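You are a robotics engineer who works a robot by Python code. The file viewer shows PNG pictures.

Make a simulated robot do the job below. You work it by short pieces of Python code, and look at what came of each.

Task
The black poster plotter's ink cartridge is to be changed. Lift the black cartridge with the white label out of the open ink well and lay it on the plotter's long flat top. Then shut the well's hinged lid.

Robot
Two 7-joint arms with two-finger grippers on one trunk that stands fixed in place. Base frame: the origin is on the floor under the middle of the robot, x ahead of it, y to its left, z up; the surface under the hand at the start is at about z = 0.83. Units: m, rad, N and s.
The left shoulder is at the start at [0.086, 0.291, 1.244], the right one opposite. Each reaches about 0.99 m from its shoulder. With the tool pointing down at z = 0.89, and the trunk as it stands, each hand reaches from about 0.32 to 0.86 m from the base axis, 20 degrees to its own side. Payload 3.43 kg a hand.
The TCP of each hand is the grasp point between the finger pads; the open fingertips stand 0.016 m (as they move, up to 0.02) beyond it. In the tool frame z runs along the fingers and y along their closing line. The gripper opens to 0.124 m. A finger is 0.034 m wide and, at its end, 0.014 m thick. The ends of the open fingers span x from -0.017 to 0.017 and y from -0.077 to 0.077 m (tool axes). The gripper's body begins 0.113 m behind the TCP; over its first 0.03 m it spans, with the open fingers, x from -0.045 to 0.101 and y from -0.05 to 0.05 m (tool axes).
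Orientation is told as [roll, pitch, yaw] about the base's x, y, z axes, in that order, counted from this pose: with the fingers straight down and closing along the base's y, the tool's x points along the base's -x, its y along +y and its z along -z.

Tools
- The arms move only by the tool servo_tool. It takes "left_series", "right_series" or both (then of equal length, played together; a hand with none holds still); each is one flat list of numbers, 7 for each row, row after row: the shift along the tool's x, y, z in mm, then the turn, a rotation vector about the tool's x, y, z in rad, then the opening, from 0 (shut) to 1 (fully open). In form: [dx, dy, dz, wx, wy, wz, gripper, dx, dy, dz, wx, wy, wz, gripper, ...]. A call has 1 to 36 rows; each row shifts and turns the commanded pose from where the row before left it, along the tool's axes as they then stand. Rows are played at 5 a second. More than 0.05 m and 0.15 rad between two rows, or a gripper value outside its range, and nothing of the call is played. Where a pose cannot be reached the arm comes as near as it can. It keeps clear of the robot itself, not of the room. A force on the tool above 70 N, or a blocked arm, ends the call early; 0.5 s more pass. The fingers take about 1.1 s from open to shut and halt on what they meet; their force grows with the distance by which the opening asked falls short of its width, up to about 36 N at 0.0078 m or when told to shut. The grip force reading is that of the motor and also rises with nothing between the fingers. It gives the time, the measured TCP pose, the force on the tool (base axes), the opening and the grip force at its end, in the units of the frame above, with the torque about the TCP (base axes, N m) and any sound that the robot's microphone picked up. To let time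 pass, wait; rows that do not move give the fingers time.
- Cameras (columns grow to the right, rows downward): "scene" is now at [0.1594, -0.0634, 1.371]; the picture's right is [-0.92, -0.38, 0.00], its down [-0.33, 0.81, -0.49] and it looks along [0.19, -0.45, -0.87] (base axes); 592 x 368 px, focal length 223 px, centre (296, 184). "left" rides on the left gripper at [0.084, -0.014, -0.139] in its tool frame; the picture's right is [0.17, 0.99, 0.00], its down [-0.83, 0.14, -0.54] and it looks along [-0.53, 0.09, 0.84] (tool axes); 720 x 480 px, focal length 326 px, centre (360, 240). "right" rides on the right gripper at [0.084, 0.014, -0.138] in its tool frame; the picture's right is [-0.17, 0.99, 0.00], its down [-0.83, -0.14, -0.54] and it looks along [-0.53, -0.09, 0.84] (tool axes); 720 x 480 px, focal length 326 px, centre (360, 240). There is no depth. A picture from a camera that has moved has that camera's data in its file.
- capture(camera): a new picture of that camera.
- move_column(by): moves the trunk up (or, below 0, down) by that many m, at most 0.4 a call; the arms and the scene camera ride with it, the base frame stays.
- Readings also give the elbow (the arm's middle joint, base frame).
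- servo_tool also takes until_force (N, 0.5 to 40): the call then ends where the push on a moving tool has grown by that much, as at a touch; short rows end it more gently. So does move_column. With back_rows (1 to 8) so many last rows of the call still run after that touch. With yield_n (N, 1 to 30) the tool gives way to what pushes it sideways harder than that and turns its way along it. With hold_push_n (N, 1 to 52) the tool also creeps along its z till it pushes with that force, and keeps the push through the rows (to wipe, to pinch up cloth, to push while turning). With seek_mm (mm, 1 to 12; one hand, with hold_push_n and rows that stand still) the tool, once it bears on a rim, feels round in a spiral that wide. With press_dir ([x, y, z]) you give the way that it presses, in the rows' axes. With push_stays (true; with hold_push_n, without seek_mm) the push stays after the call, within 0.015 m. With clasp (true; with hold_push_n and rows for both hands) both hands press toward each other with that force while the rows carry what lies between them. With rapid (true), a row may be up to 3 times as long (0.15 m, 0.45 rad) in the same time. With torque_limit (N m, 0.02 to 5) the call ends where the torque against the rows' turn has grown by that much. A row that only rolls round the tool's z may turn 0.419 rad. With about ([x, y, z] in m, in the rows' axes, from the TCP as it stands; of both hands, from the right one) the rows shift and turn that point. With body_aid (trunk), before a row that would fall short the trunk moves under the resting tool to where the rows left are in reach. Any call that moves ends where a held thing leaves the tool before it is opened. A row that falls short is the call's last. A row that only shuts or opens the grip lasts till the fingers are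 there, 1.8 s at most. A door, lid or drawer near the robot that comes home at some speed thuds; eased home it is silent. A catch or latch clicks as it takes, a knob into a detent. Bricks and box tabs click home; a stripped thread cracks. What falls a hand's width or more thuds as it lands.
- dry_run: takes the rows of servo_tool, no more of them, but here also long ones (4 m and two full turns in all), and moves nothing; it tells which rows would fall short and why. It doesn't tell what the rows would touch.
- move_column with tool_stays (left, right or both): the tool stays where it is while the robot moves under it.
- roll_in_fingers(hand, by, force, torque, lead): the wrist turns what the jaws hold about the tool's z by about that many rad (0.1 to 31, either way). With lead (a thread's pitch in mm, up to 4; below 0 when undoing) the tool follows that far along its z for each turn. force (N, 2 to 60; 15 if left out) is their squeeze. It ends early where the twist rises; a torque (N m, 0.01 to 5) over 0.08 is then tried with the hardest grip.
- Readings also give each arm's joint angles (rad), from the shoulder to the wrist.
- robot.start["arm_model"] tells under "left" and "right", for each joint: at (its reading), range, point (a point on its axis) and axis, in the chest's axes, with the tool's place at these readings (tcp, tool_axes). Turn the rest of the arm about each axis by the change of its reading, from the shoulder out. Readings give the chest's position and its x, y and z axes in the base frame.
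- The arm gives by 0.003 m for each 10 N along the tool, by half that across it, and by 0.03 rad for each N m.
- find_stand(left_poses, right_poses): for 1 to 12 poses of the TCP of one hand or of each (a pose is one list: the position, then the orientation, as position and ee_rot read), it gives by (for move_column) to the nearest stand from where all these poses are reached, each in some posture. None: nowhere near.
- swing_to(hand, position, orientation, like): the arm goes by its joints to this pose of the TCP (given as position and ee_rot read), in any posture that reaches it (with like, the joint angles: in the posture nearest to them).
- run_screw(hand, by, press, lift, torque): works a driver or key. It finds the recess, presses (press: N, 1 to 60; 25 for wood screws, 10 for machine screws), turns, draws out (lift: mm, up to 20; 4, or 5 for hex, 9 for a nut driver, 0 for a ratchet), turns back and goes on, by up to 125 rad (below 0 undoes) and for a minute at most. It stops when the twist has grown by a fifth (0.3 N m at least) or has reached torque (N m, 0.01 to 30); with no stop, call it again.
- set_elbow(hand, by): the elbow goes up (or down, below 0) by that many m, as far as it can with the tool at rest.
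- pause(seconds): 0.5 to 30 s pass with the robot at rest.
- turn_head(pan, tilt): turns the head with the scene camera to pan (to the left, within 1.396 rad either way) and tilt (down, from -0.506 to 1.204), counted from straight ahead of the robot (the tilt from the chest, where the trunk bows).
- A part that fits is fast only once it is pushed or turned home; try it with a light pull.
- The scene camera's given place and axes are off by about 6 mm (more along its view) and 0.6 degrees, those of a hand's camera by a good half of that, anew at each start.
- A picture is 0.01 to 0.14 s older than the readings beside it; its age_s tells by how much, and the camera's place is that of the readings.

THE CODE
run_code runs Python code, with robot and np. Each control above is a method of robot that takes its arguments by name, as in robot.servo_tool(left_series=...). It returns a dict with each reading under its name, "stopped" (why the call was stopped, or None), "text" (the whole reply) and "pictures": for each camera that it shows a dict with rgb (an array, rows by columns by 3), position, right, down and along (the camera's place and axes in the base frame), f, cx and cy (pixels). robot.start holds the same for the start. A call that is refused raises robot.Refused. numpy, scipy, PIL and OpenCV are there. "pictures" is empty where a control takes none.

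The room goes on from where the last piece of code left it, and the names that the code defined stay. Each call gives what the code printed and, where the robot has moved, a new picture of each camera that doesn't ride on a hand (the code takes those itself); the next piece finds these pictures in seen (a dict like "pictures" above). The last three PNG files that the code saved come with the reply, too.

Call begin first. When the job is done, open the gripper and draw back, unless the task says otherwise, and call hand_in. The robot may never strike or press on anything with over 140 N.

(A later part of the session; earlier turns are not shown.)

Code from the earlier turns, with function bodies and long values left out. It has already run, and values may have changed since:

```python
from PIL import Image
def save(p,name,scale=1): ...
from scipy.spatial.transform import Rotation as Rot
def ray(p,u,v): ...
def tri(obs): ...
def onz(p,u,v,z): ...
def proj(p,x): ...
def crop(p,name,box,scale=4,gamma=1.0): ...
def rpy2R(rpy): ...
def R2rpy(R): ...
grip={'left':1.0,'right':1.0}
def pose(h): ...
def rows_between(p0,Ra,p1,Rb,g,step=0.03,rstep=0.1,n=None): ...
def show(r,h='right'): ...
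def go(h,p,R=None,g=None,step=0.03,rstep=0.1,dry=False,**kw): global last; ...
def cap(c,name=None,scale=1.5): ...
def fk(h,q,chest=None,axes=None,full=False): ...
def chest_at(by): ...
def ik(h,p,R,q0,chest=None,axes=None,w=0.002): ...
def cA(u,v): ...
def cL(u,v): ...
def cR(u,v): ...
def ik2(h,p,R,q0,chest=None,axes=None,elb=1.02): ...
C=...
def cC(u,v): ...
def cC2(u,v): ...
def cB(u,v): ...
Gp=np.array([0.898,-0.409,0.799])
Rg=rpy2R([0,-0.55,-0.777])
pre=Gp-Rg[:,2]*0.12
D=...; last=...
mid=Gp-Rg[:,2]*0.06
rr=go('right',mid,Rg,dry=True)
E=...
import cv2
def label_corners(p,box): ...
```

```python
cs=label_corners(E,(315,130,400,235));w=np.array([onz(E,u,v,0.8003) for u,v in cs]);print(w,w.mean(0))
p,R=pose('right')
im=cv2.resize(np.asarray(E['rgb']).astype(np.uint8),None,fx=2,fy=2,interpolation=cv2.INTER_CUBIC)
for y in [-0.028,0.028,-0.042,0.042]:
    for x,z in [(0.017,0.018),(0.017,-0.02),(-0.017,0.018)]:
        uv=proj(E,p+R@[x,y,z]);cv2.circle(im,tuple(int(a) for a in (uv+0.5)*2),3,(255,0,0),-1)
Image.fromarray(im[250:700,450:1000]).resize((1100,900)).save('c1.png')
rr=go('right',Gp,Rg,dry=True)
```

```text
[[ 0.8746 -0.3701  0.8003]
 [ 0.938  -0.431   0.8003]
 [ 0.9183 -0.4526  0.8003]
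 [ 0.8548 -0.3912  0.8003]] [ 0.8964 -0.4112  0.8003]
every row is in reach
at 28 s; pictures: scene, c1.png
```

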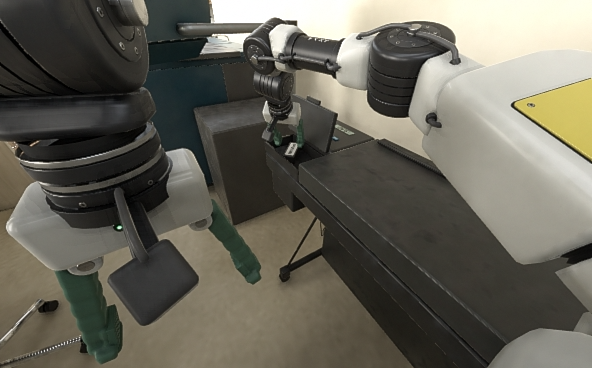

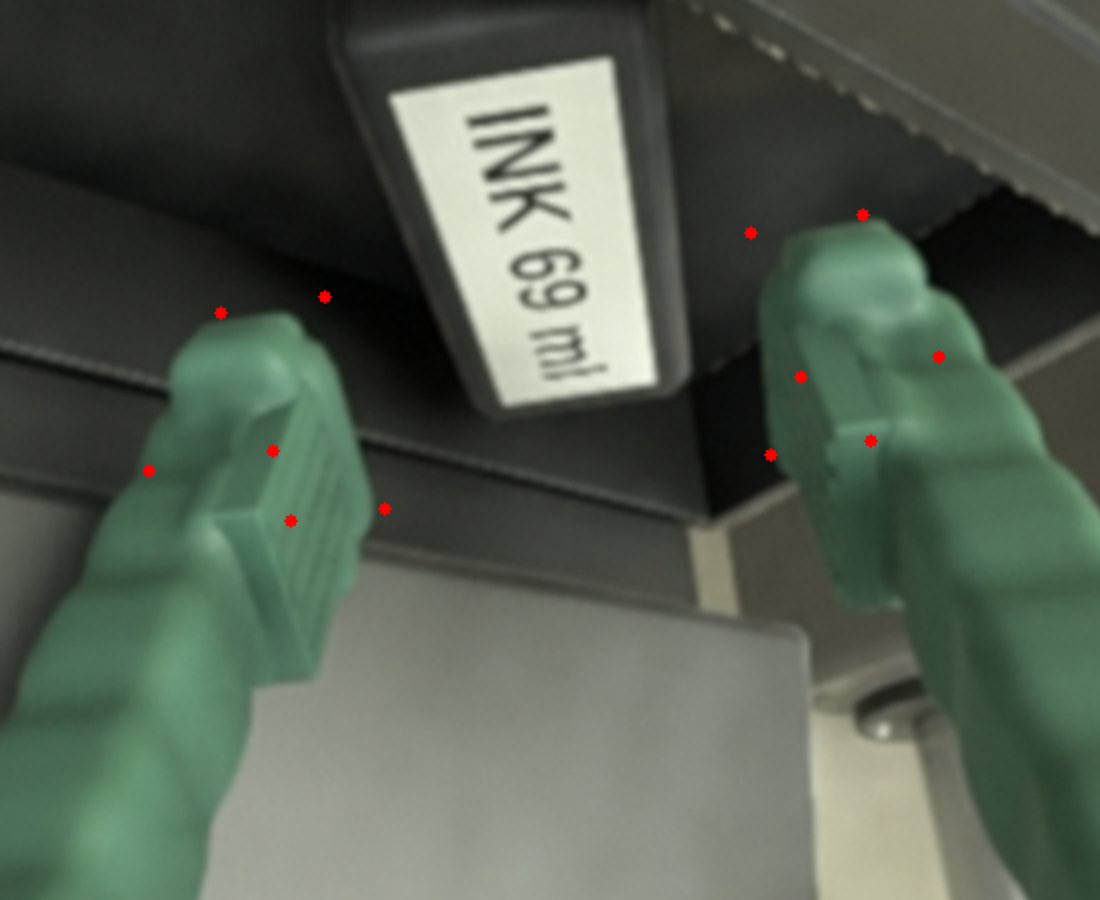

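```python
Gp=np.array([0.896,-0.4095,0.799])
go('right',Gp,Rg,step=0.005,rstep=0.03,until_force=5)
F=cap('right','right.png')
```

```text
t 31.1 stop None pos [0.8949, -0.4088, 0.7993] rot [-0.002, -0.545, -0.778] F [-0.3, 0.4, -0.3] T [-0.02, -0.06, 0.02] gap 0.0558 gf 0.1 
  q [2.473, 0.253, -1.932, 0.614, -1.3, -0.14, 2.714] elb [0.5089, -0.3576, 1.0826] chest [0.1186, 0.0003, 1.0388]
  >> right joints allow a turn about the tool's z of: [0.349, -6.109]
at 31 s; pictures: scene, right.png
```

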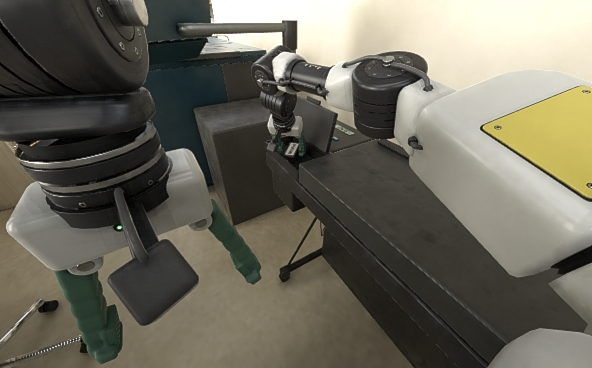

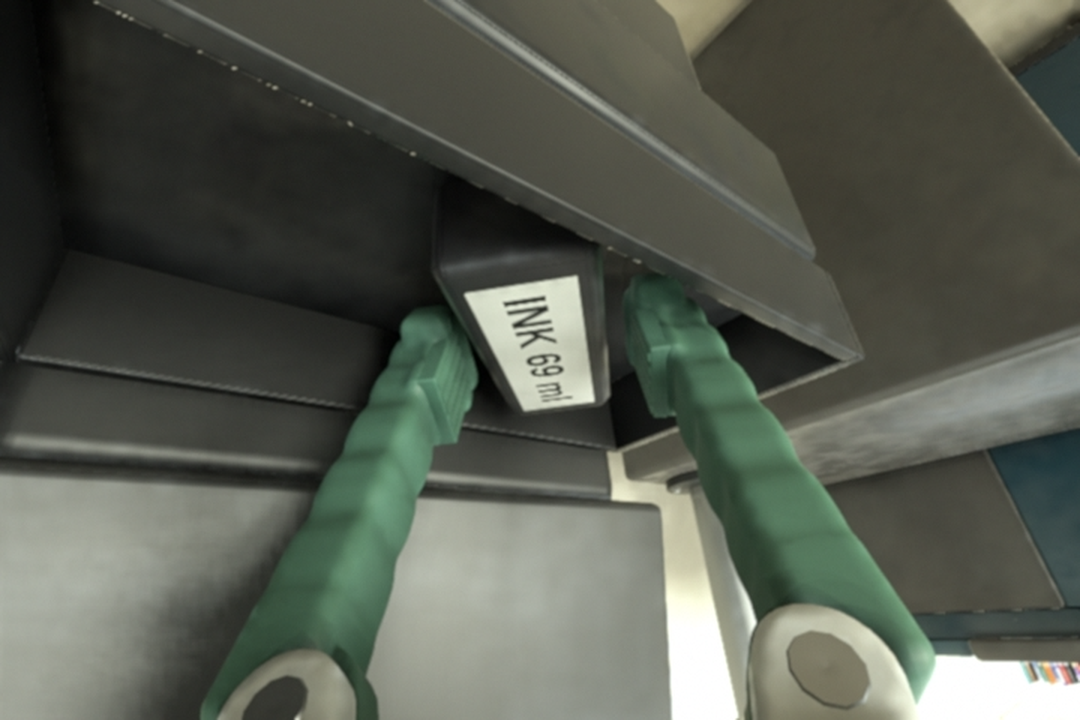

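```python
go('right',Gp+[0,0,-0.003],Rg,step=0.002,until_force=4)
grip['right']=0.26
r=robot.servo_tool(right_series=[0,0,0,0,0,0,0.37, 0,0,0,0,0,0,0.31, 0,0,0,0,0,0,0.26]+[0,0,0,0,0,0,0.26]*3);last=r;show(r)
F=cap('right','right.png')
```

```text
t 31.8 stop None pos [0.8968, -0.4084, 0.795] rot [-0.002, -0.552, -0.779] F [-1.1, 0.2, -1.0] T [-0.01, -0.02, 0.01] gap 0.0558 gf 0.1 
  q [2.468, 0.257, -1.932, 0.623, -1.292, -0.15, 2.719] elb [0.5087, -0.3603, 1.0786] chest [0.1187, 0.0004, 1.0388]
  >> right joints allow a turn about the tool's z of: [0.349, -6.109]
t 33.5 stop None pos [0.8967, -0.4085, 0.7949] rot [-0.001, -0.554, -0.778] F [-0.3, 0.2, -0.4] T [-0.02, -0.02, 0.02] gap 0.0441 gf 34.3 
  q [2.468, 0.258, -1.932, 0.623, -1.292, -0.152, 2.717] elb [0.5087, -0.3603, 1.0786] chest [0.1186, 0.0004, 1.0388]
  >> right joints allow a turn about the tool's z of: [0.349, -6.109]
at 34 s; pictures: scene, right.png
```

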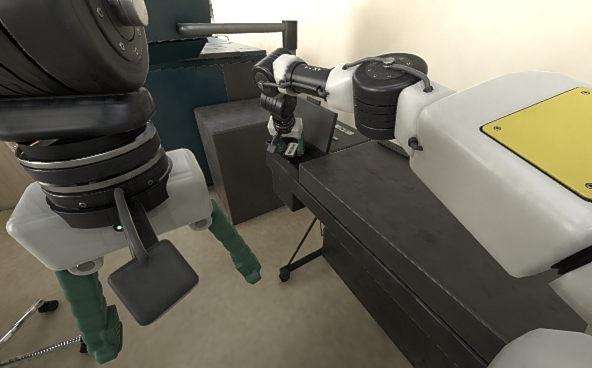

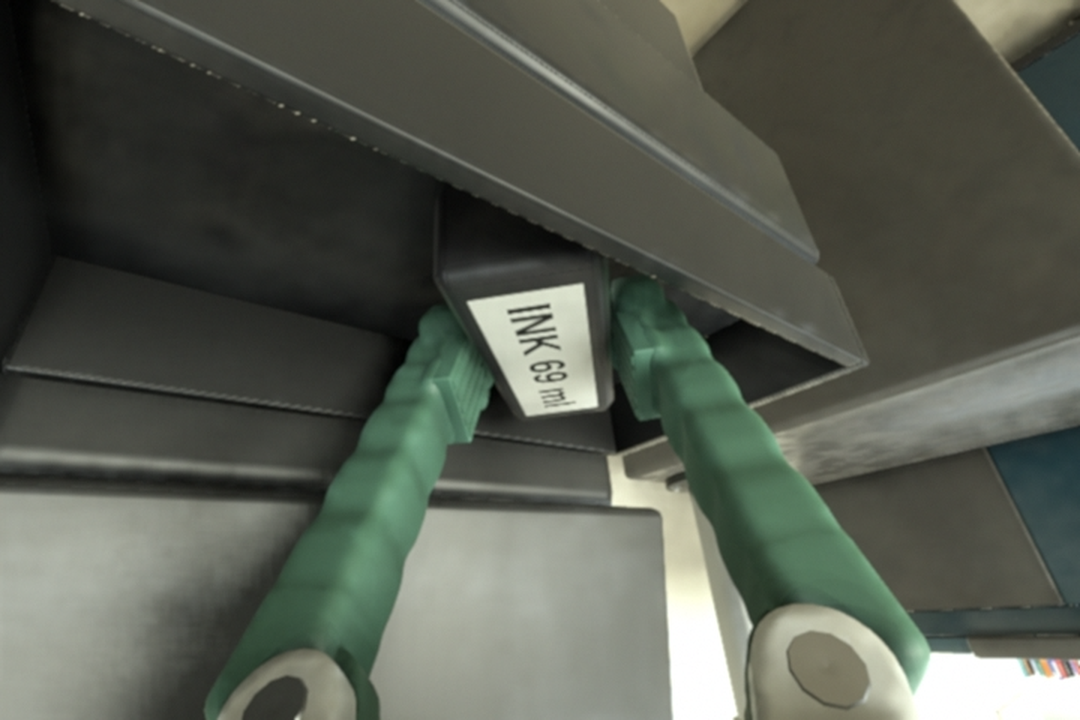

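```python
p,R=pose('right')
go('right',p+[0,-0.001,0.008],Rg,step=0.003,until_force=8)
R2=rpy2R([0,-0.55,-0.42])
rr=go('right',[0.892,-0.406,0.805],R2,dry=True)
if 'fall short' not in rr['text']:
    go('right',[0.892,-0.406,0.805],R2,step=0.005,rstep=0.03,until_force=6)
F=cap('right','right.png')
```

```text
t 34.5 stop None pos [0.8968, -0.4122, 0.8031] rot [-0.001, -0.554, -0.779] F [0.3, -0.1, -1.2] T [-0.01, 0.03, -0.01] gap 0.0441 gf 34.3 
  q [2.477, 0.253, -1.93, 0.606, -1.299, -0.143, 2.704] elb [0.508, -0.3586, 1.0817] chest [0.1186, 0.0004, 1.0388]
  >> right joints allow a turn about the tool's z of: [0.349, -6.109]
every row is in reach
t 37.4 stop None pos [0.8914, -0.4044, 0.8052] rot [0.008, -0.546, -0.42] F [-0.6, 0.7, -1.4] T [0.01, -0.02, -0.02] gap 0.0441 gf 34.7 
  q [2.552, 0.476, -1.939, 0.995, -1.152, -0.113, 2.517] elb [0.4818, -0.4438, 1.0987] chest [0.1191, -0.0001, 1.0338]
  >> right joints allow a turn about the tool's z of: [0.698, -5.76]
at 37 s; pictures: scene, right.png
```

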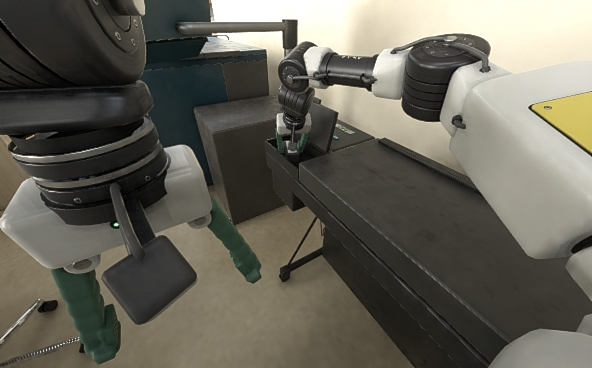

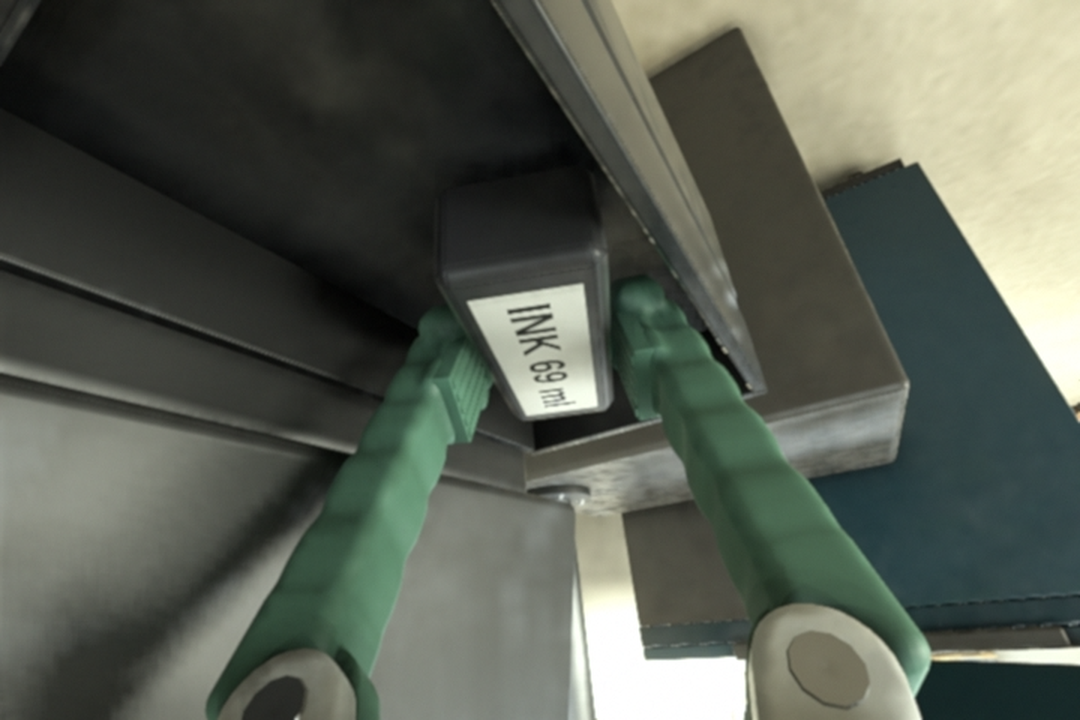

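```python
rr=go('right',[0.885,-0.403,0.895],R2,dry=True)
if 'fall short' not in rr['text']:
    go('right',[0.885,-0.403,0.895],R2,step=0.006,rstep=0.03,until_force=6)
F2=cap('right','right.png')
```

```text
every row is in reach
t 41.5 stop None pos [0.8872, -0.4039, 0.8947] rot [-0.001, -0.543, -0.417] F [-0.3, -0.6, -0.9] T [0.0, -0.03, -0.01] gap 0.0441 gf 35.0 
  q [2.653, 0.436, -1.902, 0.909, -1.285, -0.054, 2.45] elb [0.4719, -0.426, 1.1481] chest [0.1174, 0.0011, 1.0418]
  >> right joints allow a turn about the tool's z of: [0.698, -5.76]
at 42 s; pictures: scene, right.png
```

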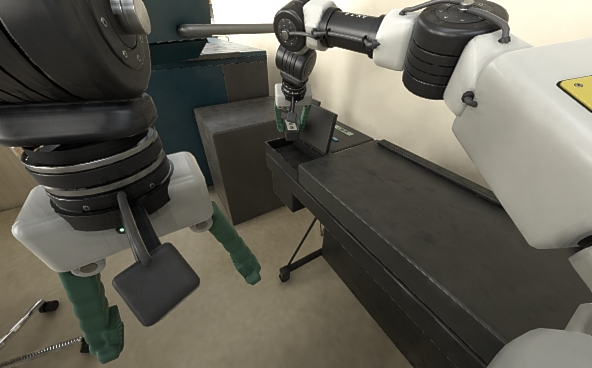

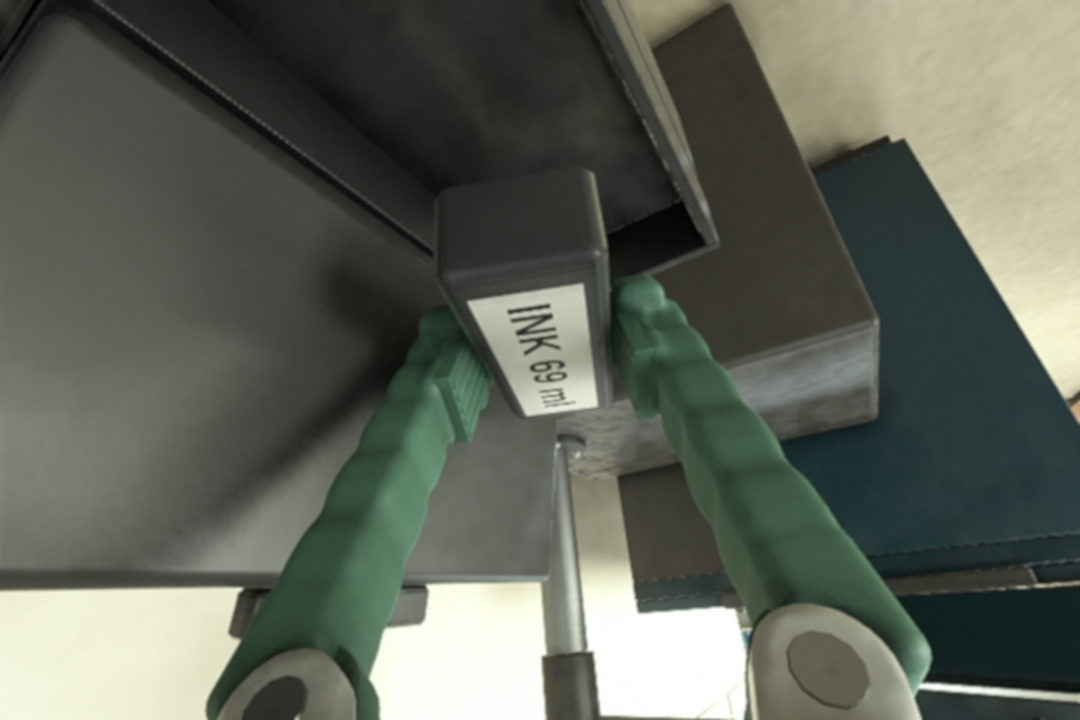

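```python
R3=rpy2R([0,-0.55,-0.2])
rr=go('right',[0.78,-0.395,0.90],R2,dry=True)
if 'fall short' not in rr['text']:
    go('right',[0.78,-0.395,0.90],R2,step=0.015,rstep=0.03)
    r=robot.move_column(by=0.13,tool_stays='right');last=r;show(r)
q=np.array(last['right_joint angles'])
for p in [[0.66,-0.40,0.90],[0.58,-0.50,0.90],[0.58,-0.50,0.85],[0.52,-0.50,0.90],[0.52,-0.50,0.85]]:
    q,e=ik2('right',np.array(p),R3,q);pp=fk('right',q,full=True)[2]
    print(p,round(e,4),q.round(2),'elb',pp[3].round(2),'wr',pp[5].round(2))
rr=go('right',[0.66,-0.40,0.90],R3,dry=True)
```

```text
every row is in reach
t 43.6 stop None pos [0.7808, -0.3962, 0.9017] rot [-0.002, -0.555, -0.425] F [0.5, -0.6, -0.9] T [0.01, -0.03, 0.03] gap 0.0441 gf 33.9 
  q [2.73, 0.688, -1.812, 1.527, -1.445, -0.192, 2.798] elb [0.422, -0.5124, 1.1585] chest [0.1168, -0.0005, 1.0427]
  >> right joints allow a turn about the tool's z of: [0.175, -5.76]
t 46.0 stop None pos [0.7807, -0.3934, 0.8987] rot [-0.001, -0.554, -0.423] F [-0.4, 0.2, 0.5] T [0.03, -0.02, -0.03] gap 0.0441 gf 34.3 
  q [2.428, 0.649, -1.929, 1.445, -1.19, -0.302, 2.766] elb [0.4183, -0.4984, 1.2261] chest [0.0851, 0.0002, 1.171]
[0.66, -0.4, 0.9] 0.0002 [ 2.58  0.95 -2.03  1.98 -1.15 -0.36  2.75] elb [ 0.34 -0.59  1.24] wr [ 0.53 -0.37  1.11]
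[0.58, -0.5, 0.9] 0.0001 [ 2.58  1.34 -1.95  2.14 -1.21 -0.38  2.5 ] elb [ 0.21 -0.66  1.19] wr [ 0.45 -0.47  1.11]
[0.58, -0.5, 0.85] 0.0 [ 2.53  1.33 -2.07  2.11 -1.05 -0.46  2.45] elb [ 0.22 -0.66  1.18] wr [ 0.45 -0.47  1.06]
[0.52, -0.5, 0.9] 0.0002 [ 2.55  1.48 -1.87  2.32 -1.31 -0.4   2.56] elb [ 0.17 -0.67  1.17] wr [ 0.39 -0.47  1.11]
[0.52, -0.5, 0.85] 0.0001 [ 2.53  1.48 -2.04  2.29 -1.13 -0.51  2.48] elb [ 0.17 -0.67  1.17] wr [ 0.39 -0.47  1.06]
every row is in reach
at 46 s; pictures: scene
```

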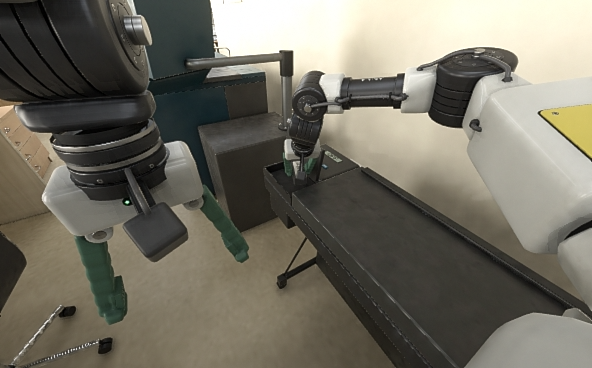

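```python
go('right',[0.66,-0.405,0.90],R3,step=0.015,rstep=0.03)
rr=go('right',[0.56,-0.51,0.885],R3,dry=True)
if 'fall short' not in rr['text']:
    go('right',[0.56,-0.51,0.885],R3,step=0.015,rstep=0.03)
F3=cap('right','right.png')
```

```text
t 48.2 stop None pos [0.6586, -0.4055, 0.9041] rot [0.0, -0.551, -0.2] F [0.1, -0.1, -0.6] T [0.04, -0.01, -0.02] gap 0.0441 gf 35.1 
  q [2.492, 0.981, -1.925, 1.972, -1.196, -0.386, 2.709] elb [0.331, -0.5958, 1.2249] chest [0.0836, -0.0006, 1.1751]
  >> right joints allow a turn about the tool's z of: [0.175, -5.76]
every row is in reach
t 50.5 stop None pos [0.5595, -0.5126, 0.8819] rot [0.001, -0.552, -0.2] F [-0.6, -0.6, -0.3] T [0.0, -0.01, 0.02] gap 0.0441 gf 34.9 
  q [2.478, 1.414, -1.899, 2.162, -1.171, -0.419, 2.44] elb [0.1919, -0.6662, 1.1782] chest [0.0826, 0.0002, 1.1764]
  >> right joints allow a turn about the tool's z of: [0.524, -5.411]
at 51 s; pictures: scene, right.png
```

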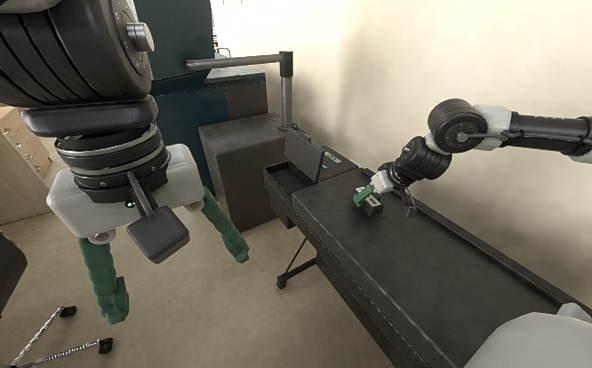

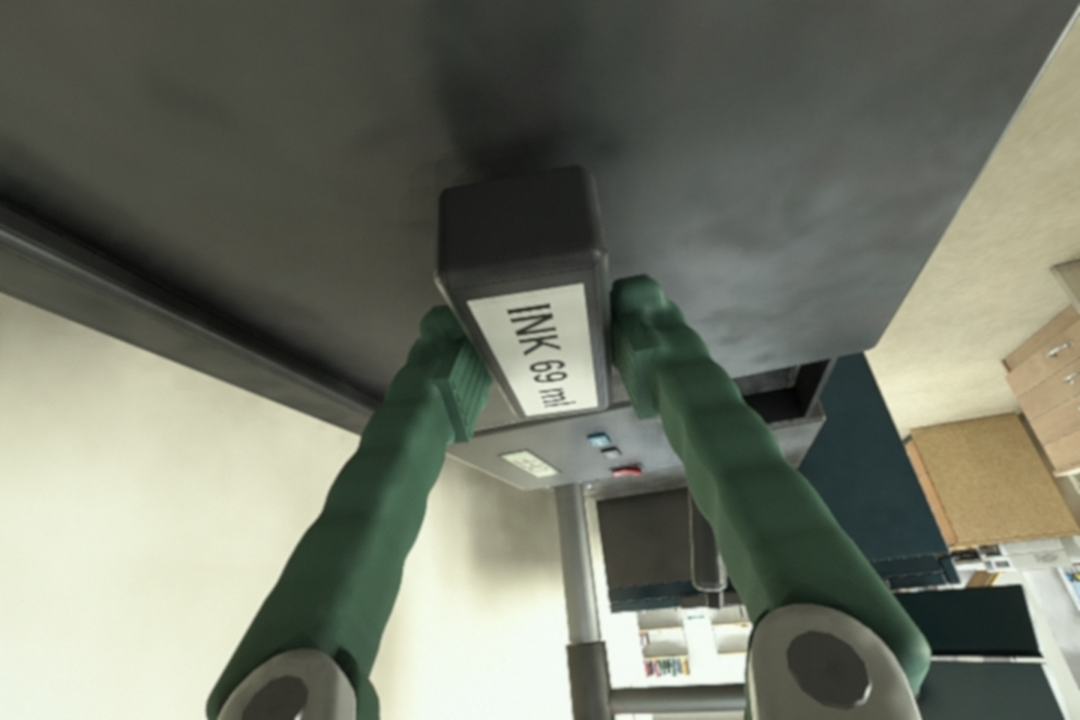

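```python
go('right',[0.56,-0.512,0.864],R3,step=0.005,until_force=3)
if last['stopped'] is None:
    go('right',[0.56,-0.512,0.842],R3,step=0.0015,until_force=3)
r=robot.pause(seconds=0.6);last=r;show(r)
F4=cap('right','right.png')
```

```text
t 51.7 stop None pos [0.561, -0.509, 0.8642] rot [0.001, -0.551, -0.2] F [-0.1, -0.2, -0.4] T [-0.01, 0.01, -0.02] gap 0.0441 gf 34.6 
  q [2.433, 1.405, -1.913, 2.155, -1.117, -0.454, 2.426] elb [0.1907, -0.6644, 1.1773] chest [0.0829, 0.0004, 1.1764]
  >> right joints allow a turn about the tool's z of: [0.524, -5.411]
t 52.7 stop stopped in row 3 (right hand): the force on the tool changed by as much as was asked; the commanded pose now lies on the row's line, as far along as the tool got pos [0.5613, -0.5091, 0.864] rot [0.0, -0.552, -0.198] F [-0.5, -0.6, 0.1] T [-0.02, -0.01, 0.0] gap 0.0441 gf 34.2 
  q [2.429, 1.405, -1.911, 2.154, -1.115, -0.456, 2.424] elb [0.1907, -0.6644, 1.1773] chest [0.0828, 0.0005, 1.1764]
  >> right joints allow a turn about the tool's z of: [0.524, -5.411]
  >> stopped in row 3 (right hand): the force on the tool changed by as much as was asked; the commanded pose now lies on the row's line, as far along as the tool got
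t 53.3 stop None pos [0.5612, -0.509, 0.8639] rot [0.0, -0.552, -0.198] F [0.1, -0.4, -0.3] T [-0.02, -0.03, 0.0] gap 0.0441 gf 34.3 
  q [2.429, 1.405, -1.911, 2.154, -1.115, -0.456, 2.424] elb [0.1907, -0.6644, 1.1773] chest [0.0829, 0.0005, 1.1764]
at 53 s; pictures: scene, right.png
```

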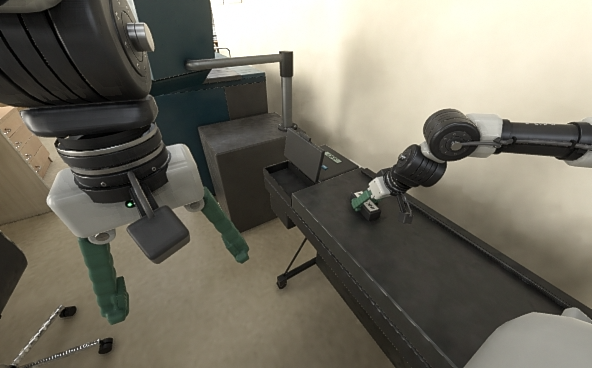

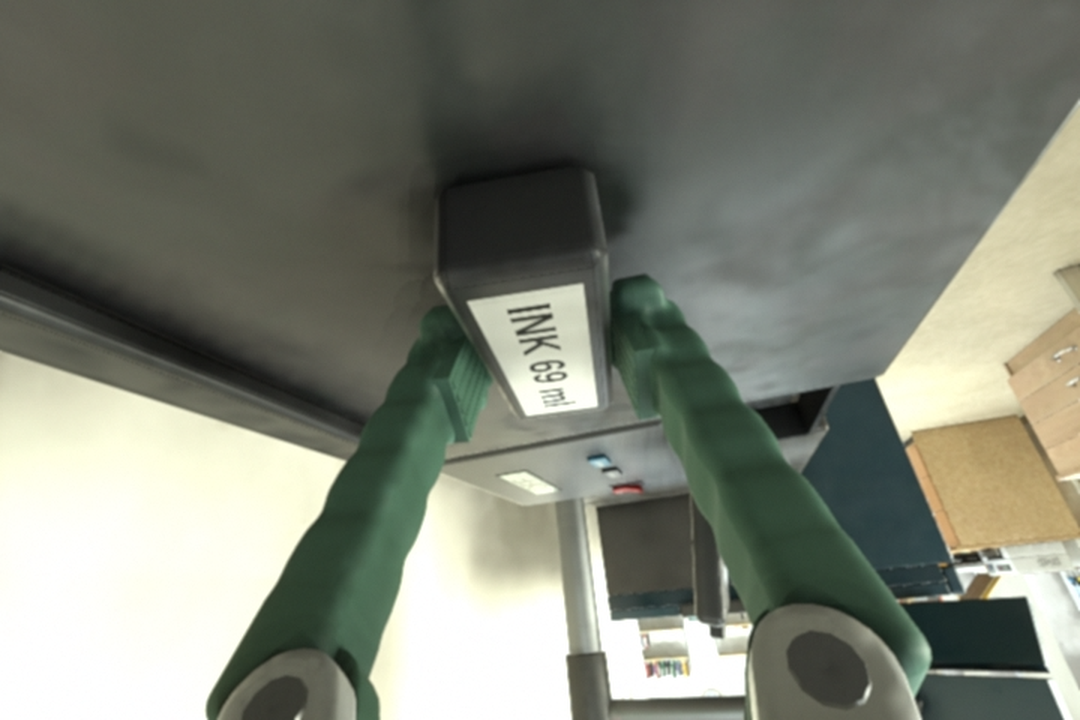

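```python
p,R=pose('right')
go('right',p+[0,0,-0.016],R,step=0.001,until_force=5)
r=robot.pause(seconds=0.6);last=r;show(r)
F4=cap('right','right.png')
```

```text
t 54.8 stop stopped in row 5 (right hand): the force on the tool changed by as much as was asked; the commanded pose now lies on the row's line, as far along as the tool got pos [0.5603, -0.5116, 0.864] rot [-0.001, -0.548, -0.198] F [0.0, -0.7, -0.4] T [-0.03, -0.04, 0.01] gap 0.0441 gf 34.5 
  q [2.428, 1.407, -1.906, 2.15, -1.119, -0.449, 2.421] elb [0.1907, -0.6644, 1.1773] chest [0.0828, 0.0006, 1.1763]
  >> right joints allow a turn about the tool's z of: [0.524, -5.411]
  >> stopped in row 5 (right hand): the force on the tool changed by as much as was asked; the commanded pose now lies on the row's line, as far along as the tool got
t 55.4 stop None pos [0.5603, -0.5116, 0.864] rot [-0.001, -0.548, -0.2] F [0.3, 0.1, 0.2] T [-0.03, -0.04, -0.02] gap 0.0441 gf 34.3 
  q [2.428, 1.407, -1.906, 2.15, -1.119, -0.449, 2.421] elb [0.1907, -0.6644, 1.1773] chest [0.0829, 0.0005, 1.1764]
at 55 s; pictures: scene, right.png
```

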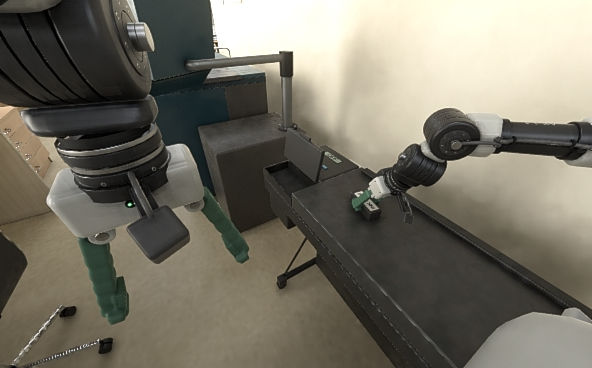

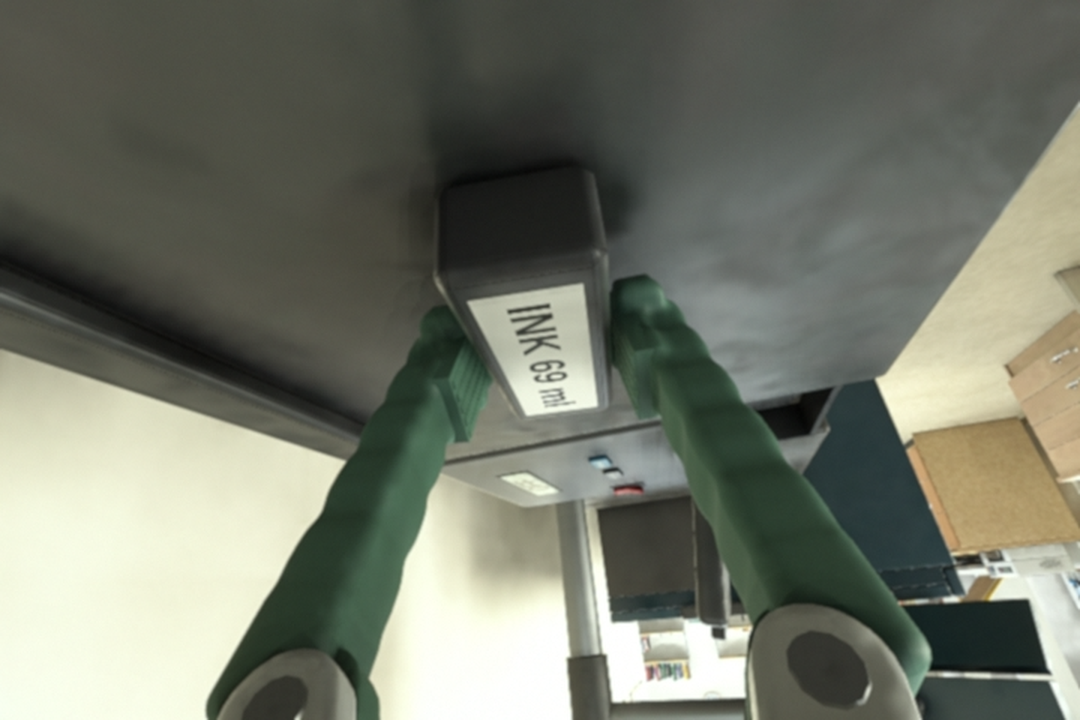

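```python
grip['right']=0.6
r=robot.servo_tool(right_series=[0,0,0,0,0,0,0.38, 0,0,0,0,0,0,0.45, 0,0,0,0,0,0,0.6]+[0,0,0,0,0,0,0.6]*2);last=r;show(r)
p,R=pose('right')
go('right',p+[0.0,0,0.085],R,step=0.012)
F5=cap('right','right.png')
```

```text
t 57.4 stop None pos [0.5598, -0.5103, 0.8636] rot [-0.001, -0.548, -0.2] F [0.4, 0.9, 0.7] T [-0.02, -0.01, 0.01] gap 0.0744 gf 0.0 
  q [2.424, 1.407, -1.908, 2.15, -1.117, -0.45, 2.421] elb [0.1907, -0.6644, 1.1773] chest [0.0829, 0.0005, 1.1764]
  >> right joints allow a turn about the tool's z of: [0.524, -5.411]
t 59.5 stop None pos [0.5617, -0.511, 0.9484] rot [-0.001, -0.548, -0.2] F [-0.5, 0.3, -0.3] T [0.0, 0.01, -0.01] gap 0.0744 gf 0.0 
  q [2.557, 1.393, -1.749, 2.171, -1.375, -0.288, 2.512] elb [0.1913, -0.6653, 1.1976] chest [0.0829, 0.0006, 1.1764]
  >> right joints allow a turn about the tool's z of: [0.349, -5.411]
at 59 s; pictures: scene, right.png
```

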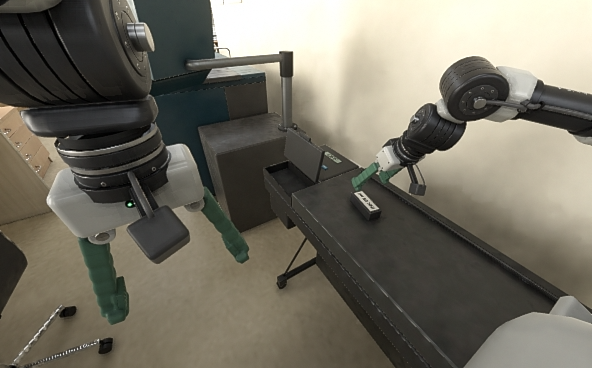

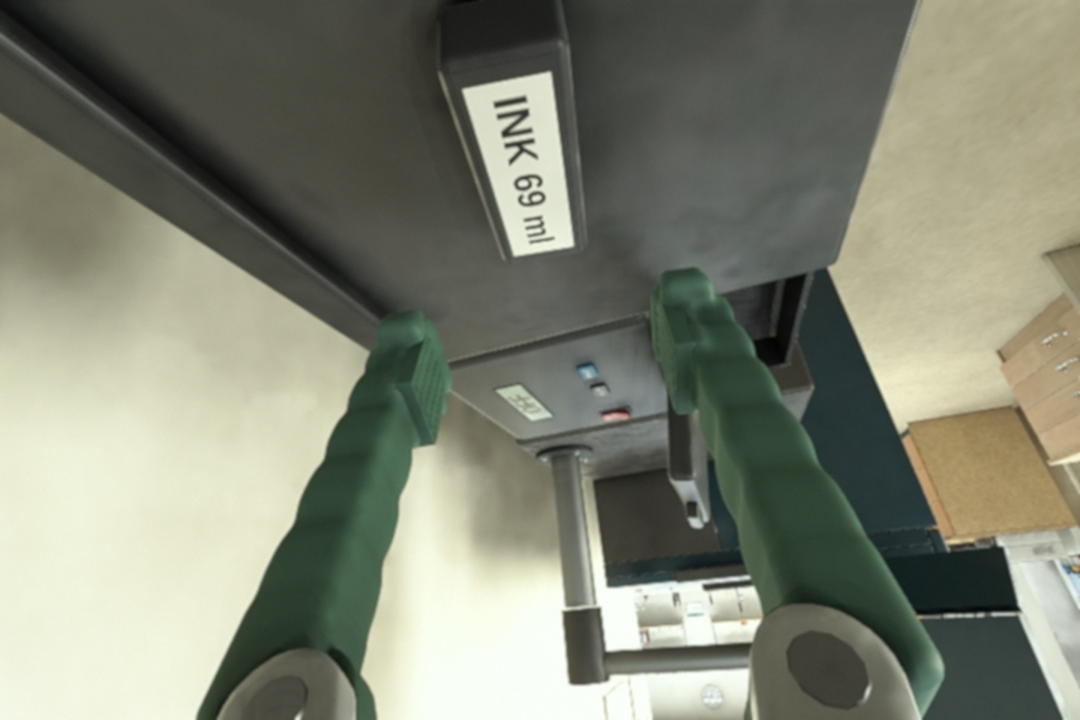

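```python
print('tab',tri([(D,478/1.5,596/1.5),cC2(690,908)]),tri([(F2,428/1.5,622/1.5),cC2(690,908),(D,478/1.5,596/1.5)]))
print('tab near',tri([(F2,243/1.5,637/1.5),cC2(472,872),cA(305,808),(F5,700/1.5,527/1.5)]))
print('tab near out',tri([(F2,229/1.5,633/1.5),cC2(449,870),cA(274,810),(F5,689/1.5,527/1.5)]))
print('lid top far',tri([(F2,547/1.5,579/1.5),cC2(900,888),(D,589/1.5,560/1.5),(E,650/1.5,667/1.5)]))
print('lid top near',tri([cC2(92,715),(D,102/1.5,565/1.5),cA(245,522),cB(290,715)]))
print('lid bot far',tri([cC2(908,512),(D,590/1.5,370/1.5),(E,641/1.5,425/1.5),(F,662/1.5,510/1.5)]))
crop(F5,'c1.png',(420,240,500,370),7,0.6)
def Rx(a): return Rot.from_rotvec([a,0,0]).as_matrix()
HY,HZ=-0.476,0.829
def lidpose(th,x,r,n,l,dth=0):
    er=np.array([0,np.cos(th),np.sin(th)]);en=np.array([0,-np.sin(th),np.cos(th)])
    return np.array([x,HY,HZ])+r*er+n*en, Rx(th+dth-np.pi/2)@rpy2R([0,-l,0])
for by in [-0.08,-0.2]:
  c,ax=chest_at(by)
  for l in [0.5,0.75]:
    q=np.array([2.5,0.7,-1.9,1.2,-1.3,-0.3,2.2])
    for deg in [100,80,60,40,20,0]:
        p,R=lidpose(np.radians(deg),0.86,0.145,-0.01,l)
        q,e=ik2('right',p,R,q,c,ax);pp=fk('right',q,c,ax,True)[2]
        print(by,l,deg,round(e,4),q.round(2),'elb',pp[3].round(2),'wr',pp[5].round(2))
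```

```text
tab (array([ 0.9145, -0.4807,  0.9727]), [0.0001, 0.0001]) (array([ 0.9153, -0.4806,  0.9722]), [0.0017, 0.0008, 0.0008])
tab near (array([ 0.8466, -0.4796,  0.9745]), [0.0045, 0.0015, 0.002, 0.0074])
tab near out (array([ 0.8469, -0.4876,  0.9731]), [0.0044, 0.0022, 0.0013, 0.0077])
lid top far (array([ 0.9979, -0.4758,  0.9577]), [0.0006, 0.0003, 0.0002, 0.0005])
lid top near (array([ 0.7649, -0.4762,  0.9562]), [0.0015, 0.0011, 0.0014, 0.0009])
lid bot far (array([ 0.9476, -0.4104,  0.862 ]), [0.0149, 0.0061, 0.0055, 0.0188])
-0.08 0.5 100 0.0 [ 2.43  0.61 -1.97  0.69 -1.02  0.41  1.86] elb [ 0.42 -0.49  1.24] wr [ 0.74 -0.53  1.19]
-0.08 0.5 80 0.0 [ 2.52  0.51 -2.13  0.98 -1.04  0.08  2.05] elb [ 0.43 -0.45  1.27] wr [ 0.74 -0.4   1.18]
-0.08 0.5 60 0.0001 [ 2.47  0.29 -2.19  0.98 -1.18 -0.18  2.14] elb [ 0.47 -0.38  1.26] wr [ 0.74 -0.29  1.14]
-0.08 0.5 40 0.0001 [ 2.28  0.04 -2.19  0.74 -1.34 -0.45  2.09] elb [ 0.48 -0.28  1.19] wr [ 0.74 -0.19  1.05]
-0.08 0.5 20 0.0 [ 1.9   0.05 -1.44  0.58 -0.93 -1.5   1.27] elb [ 0.47 -0.28  1.07] wr [ 0.74 -0.13  0.94]
-0.08 0.5 0 0.0078 [ 1.7  -0.14 -1.8   0.21  0.   -1.45  0.49] elb [ 0.43 -0.21  0.99] wr [ 0.73 -0.12  0.82]
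-0.08 0.75 100 0.0 [ 2.33  0.89 -1.74  1.16 -0.8   0.03  1.95] elb [ 0.36 -0.57  1.21] wr [ 0.69 -0.52  1.15]
-0.08 0.75 80 0.0 [ 2.37  0.76 -1.79  1.3  -0.94 -0.34  1.97] elb [ 0.4  -0.53  1.22] wr [ 0.69 -0.41  1.15]
-0.08 0.75 60 0.0 [ 2.46  0.5  -2.1   1.33 -1.02 -0.53  2.15] elb [ 0.44 -0.45  1.25] wr [ 0.69 -0.31  1.1 ]
-0.08 0.75 40 0.0001 [ 2.33  0.25 -2.16  1.18 -1.2  -0.73  2.2 ] elb [ 0.48 -0.36  1.21] wr [ 0.69 -0.22  1.03]
-0.08 0.75 20 0.0 [ 1.93  0.25 -1.64  1.   -1.02 -1.44  1.49] elb [ 0.47 -0.36  1.07] wr [ 0.69 -0.17  0.93]
-0.08 0.75 0 0.0 [ 1.84  0.08 -1.96  0.71 -0.65 -1.49  1.18] elb [ 0.46 -0.29  1.03] wr [ 0.69 -0.15  0.82]
-0.2 0.5 100 0.0001 [ 2.74  0.58 -2.12  0.69 -1.12  0.56  1.88] elb [ 0.43 -0.48  1.19] wr [ 0.74 -0.53  1.19]
-0.2 0.5 80 0.0001 [ 2.79  0.49 -2.12  0.96 -1.2   0.18  2.01] elb [ 0.43 -0.45  1.22] wr [ 0.74 -0.4   1.18]
-0.2 0.5 60 0.0001 [ 2.76  0.3  -2.18  1.04 -1.3  -0.08  2.11] elb [ 0.46 -0.38  1.21] wr [ 0.74 -0.29  1.14]
-0.2 0.5 40 0.0001 [ 2.63  0.07 -2.27  0.96 -1.43 -0.28  2.17] elb [ 0.49 -0.29  1.17] wr [ 0.74 -0.19  1.05]
-0.2 0.5 20 0.0138 [ 2.42 -0.17 -2.55  0.71 -1.45 -0.33  2.14] elb [ 0.49 -0.21  1.09] wr [ 0.75 -0.14  0.95]
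-0.2 0.5 0 0.0003 [ 2.02 -0.03 -1.57  0.51 -1.14 -1.7   1.37] elb [ 0.49 -0.25  0.96] wr [ 0.74 -0.12  0.82]
-0.2 0.75 100 0.0 [ 2.57  0.89 -1.59  1.15 -1.07  0.02  1.92] elb [ 0.37 -0.57  1.13] wr [ 0.69 -0.52  1.15]
-0.2 0.75 80 0.0001 [ 2.63  0.76 -1.71  1.31 -1.16 -0.28  2.  ] elb [ 0.4  -0.53  1.16] wr [ 0.69 -0.41  1.15]
-0.2 0.75 60 0.0001 [ 2.71  0.54 -1.98  1.39 -1.22 -0.46  2.14] elb [ 0.44 -0.46  1.19] wr [ 0.69 -0.31  1.1 ]
-0.2 0.75 40 0.0001 [ 2.67  0.27 -2.2   1.34 -1.33 -0.58  2.28] elb [ 0.47 -0.37  1.19] wr [ 0.69 -0.22  1.03]
-0.2 0.75 20 0.0003 [ 2.52  0.01 -2.41  1.17 -1.45 -0.67  2.34] elb [ 0.5  -0.27  1.13] wr [ 0.69 -0.17  0.93]
-0.2 0.75 0 0.0166 [ 2.23 -0.15 -2.55  0.76 -1.45 -0.83  2.12] elb [ 0.49 -0.22  1.01] wr [ 0.71 -0.15  0.82]
at 59 s; pictures: c1.png
```

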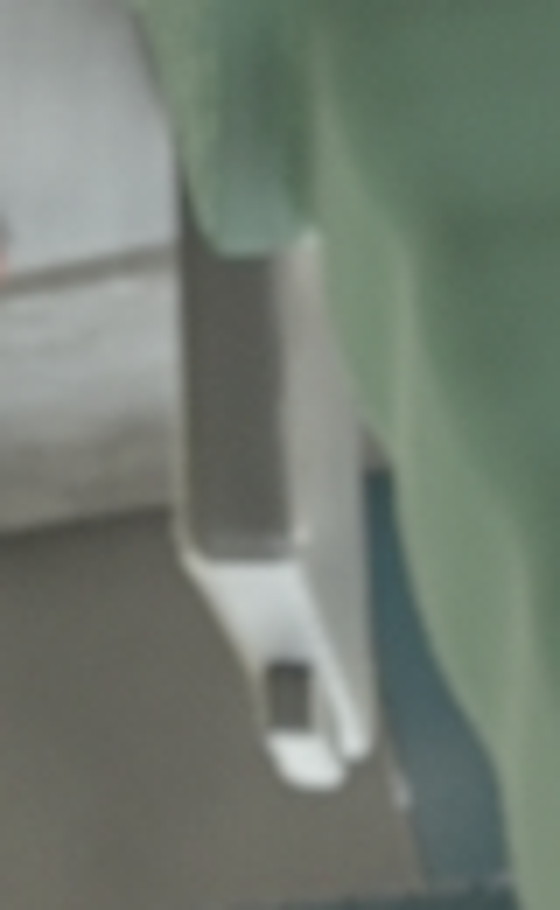

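```python
LL=0.72
p1,R1=lidpose(np.radians(100),0.83,0.20,-0.01,LL,dth=np.radians(-5))
print(p1,R2rpy(R1))
rr=go('right',[0.68,-0.505,1.02],R1,g=0.4,dry=True)
if 'fall short' not in rr['text']:
    go('right',[0.68,-0.505,1.02],R1,g=0.4,step=0.02,rstep=0.05)
    rr=go('right',p1,R1,dry=True)
    if 'fall short' not in rr['text']:
        go('right',p1,R1,step=0.02,rstep=0.05)
H1=cap('right','right.png')
```

```text
[ 0.83   -0.5009  1.0277] [ 0.1159 -0.7167 -0.0763]
every row is in reach
t 61.3 stop None pos [0.6787, -0.5034, 1.0188] rot [0.109, -0.714, -0.067] F [-0.1, -0.3, -0.4] T [0.01, 0.04, 0.0] gap 0.0496 gf 0.1 
  q [2.519, 1.295, -1.674, 1.847, -1.112, -0.164, 2.126] elb [0.2277, -0.6528, 1.2077] chest [0.083, 0.0004, 1.1786]
  >> right joints allow a turn about the tool's z of: [0.873, -5.061]
every row is in reach
t 63.4 stop None pos [0.8288, -0.5011, 1.0269] rot [0.12, -0.713, -0.08] F [0.4, -0.3, 0.2] T [0.06, 0.01, -0.01] gap 0.0496 gf 0.1 
  q [2.461, 0.925, -1.731, 1.244, -0.984, -0.024, 1.946] elb [0.3481, -0.5804, 1.2337] chest [0.0817, 0.0002, 1.1795]
  >> right joints allow a turn about the tool's z of: [1.222, -5.236]
at 63 s; pictures: scene, right.png
```

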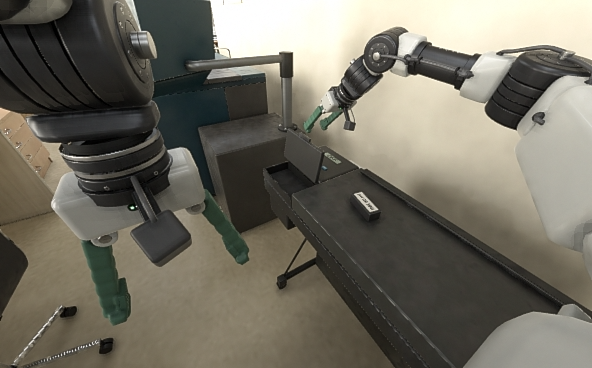

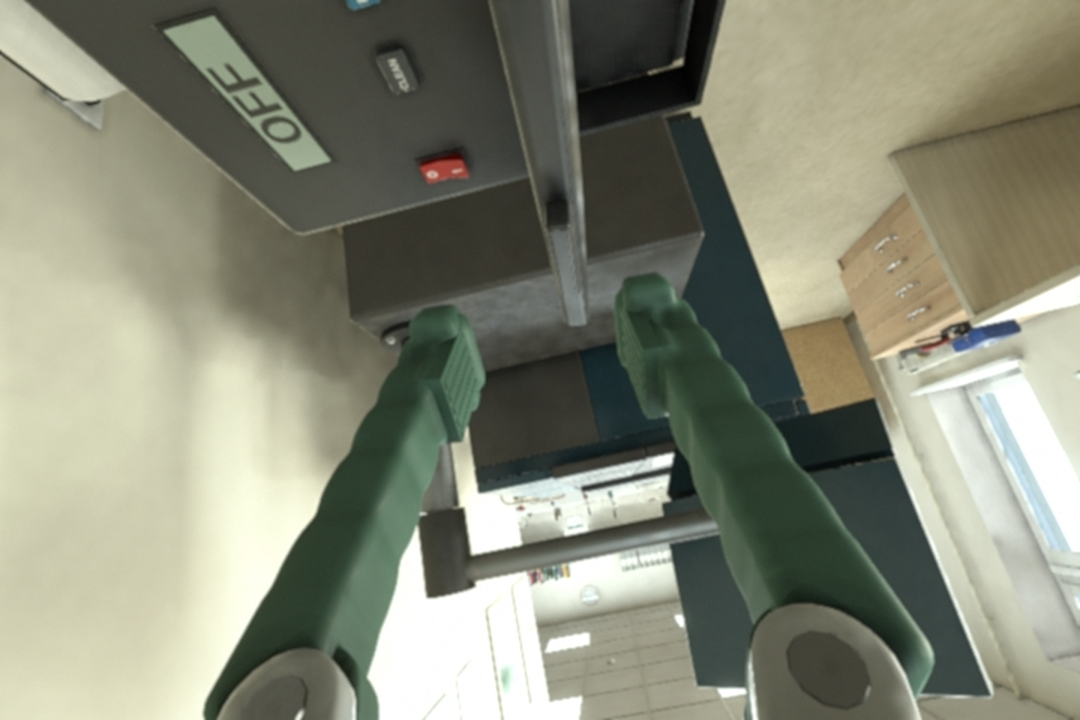

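```python
print('tab tip near',onz(H1,558/1.5,226/1.5,0.974),'lid edges',onz(H1,492/1.5,0,0.956),onz(H1,568/1.5,0,0.958))
p2,R2_=lidpose(np.radians(100),0.865,0.133,-0.012,LL,dth=np.radians(-5))
print(p2)
rr=go('right',p2,R2_,dry=True)
if 'fall short' not in rr['text']:
    go('right',p2,R2_,step=0.006,until_force=4)
H2=cap('right','right.png')
```

```text
tab tip near [ 0.8445 -0.4857  0.974 ] lid edges [ 0.7655 -0.4911  0.956 ] [ 0.7693 -0.4725  0.958 ]
[ 0.865  -0.4873  0.9621]
every row is in reach
t 66.8 stop None pos [0.8664, -0.4875, 0.9651] rot [0.119, -0.717, -0.08] F [-0.3, -0.1, 0.0] T [0.01, 0.02, -0.02] gap 0.0496 gf 0.0 
  q [2.325, 0.829, -1.726, 1.103, -0.86, -0.028, 1.904] elb [0.3804, -0.5545, 1.203] chest [0.0817, 0.0001, 1.1795]
  >> right joints allow a turn about the tool's z of: [5.061, -5.236]
at 67 s; pictures: scene, right.png
```

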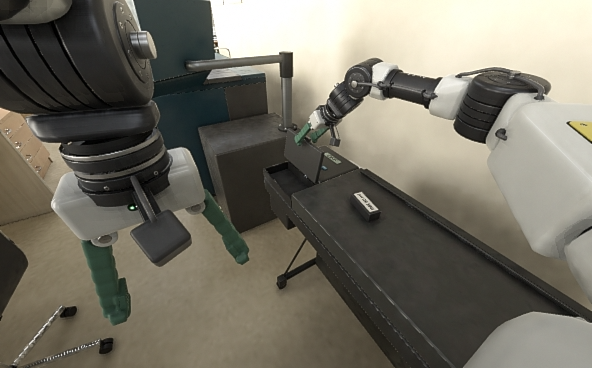

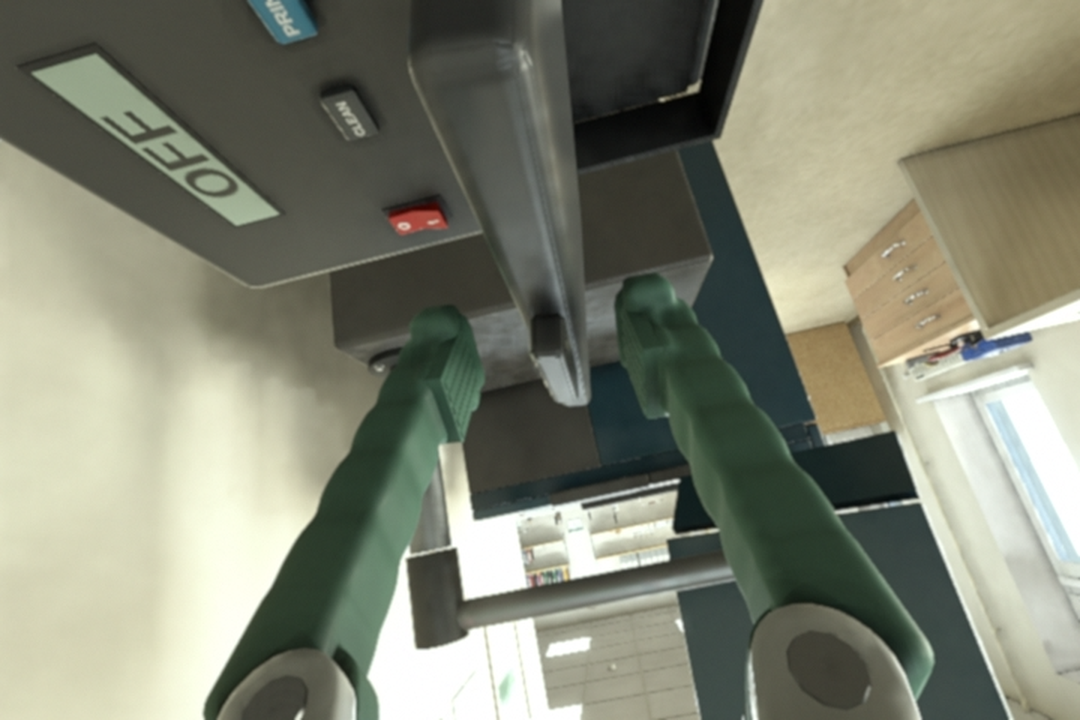

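```python
def path_rows(h,poses,g):
    p0,Ra=pose(h);rows=[]
    for p,R in poses:
        rows+=rows_between(p0,Ra,p,R,g,n=1);p0,Ra=p,R
    return rows
def run_path(poses,g,**kw):
    global last
    rows=path_rows('right',poses,g)
    rr=robot.dry_run(right_series=rows);print(rr['text'])
    if 'fall short' in rr['text']: return False
    grip['right']=g
    last=robot.servo_tool(right_series=rows,**kw);show(last);return True
r=robot.servo_tool(right_series=[0,0,0,0,0,0,0.29]*2);last=r;grip['right']=0.29
poses=[lidpose(np.radians(d),0.865,0.133,-0.012,LL,dth=np.radians(-5*(d-70)/30)) for d in np.arange(98,69,-2)]
run_path(poses,0.29,until_force=8)
H3=cap('right','right.png')
```

```text
every row is in reach
t 71.1 stop None pos [0.8664, -0.4202, 0.9491] rot [-0.45, -0.672, 0.291] F [-0.3, 0.4, 0.2] T [0.0, 0.0, 0.0] gap 0.0356 gf 0.0 
  q [2.379, 0.63, -1.871, 1.262, -0.998, -0.45, 2.004] elb [0.426, -0.4935, 1.2183] chest [0.0826, 0.0013, 1.1743]
  >> right joints allow a turn about the tool's z of: [4.887, -5.236]
at 71 s; pictures: scene, right.png
```

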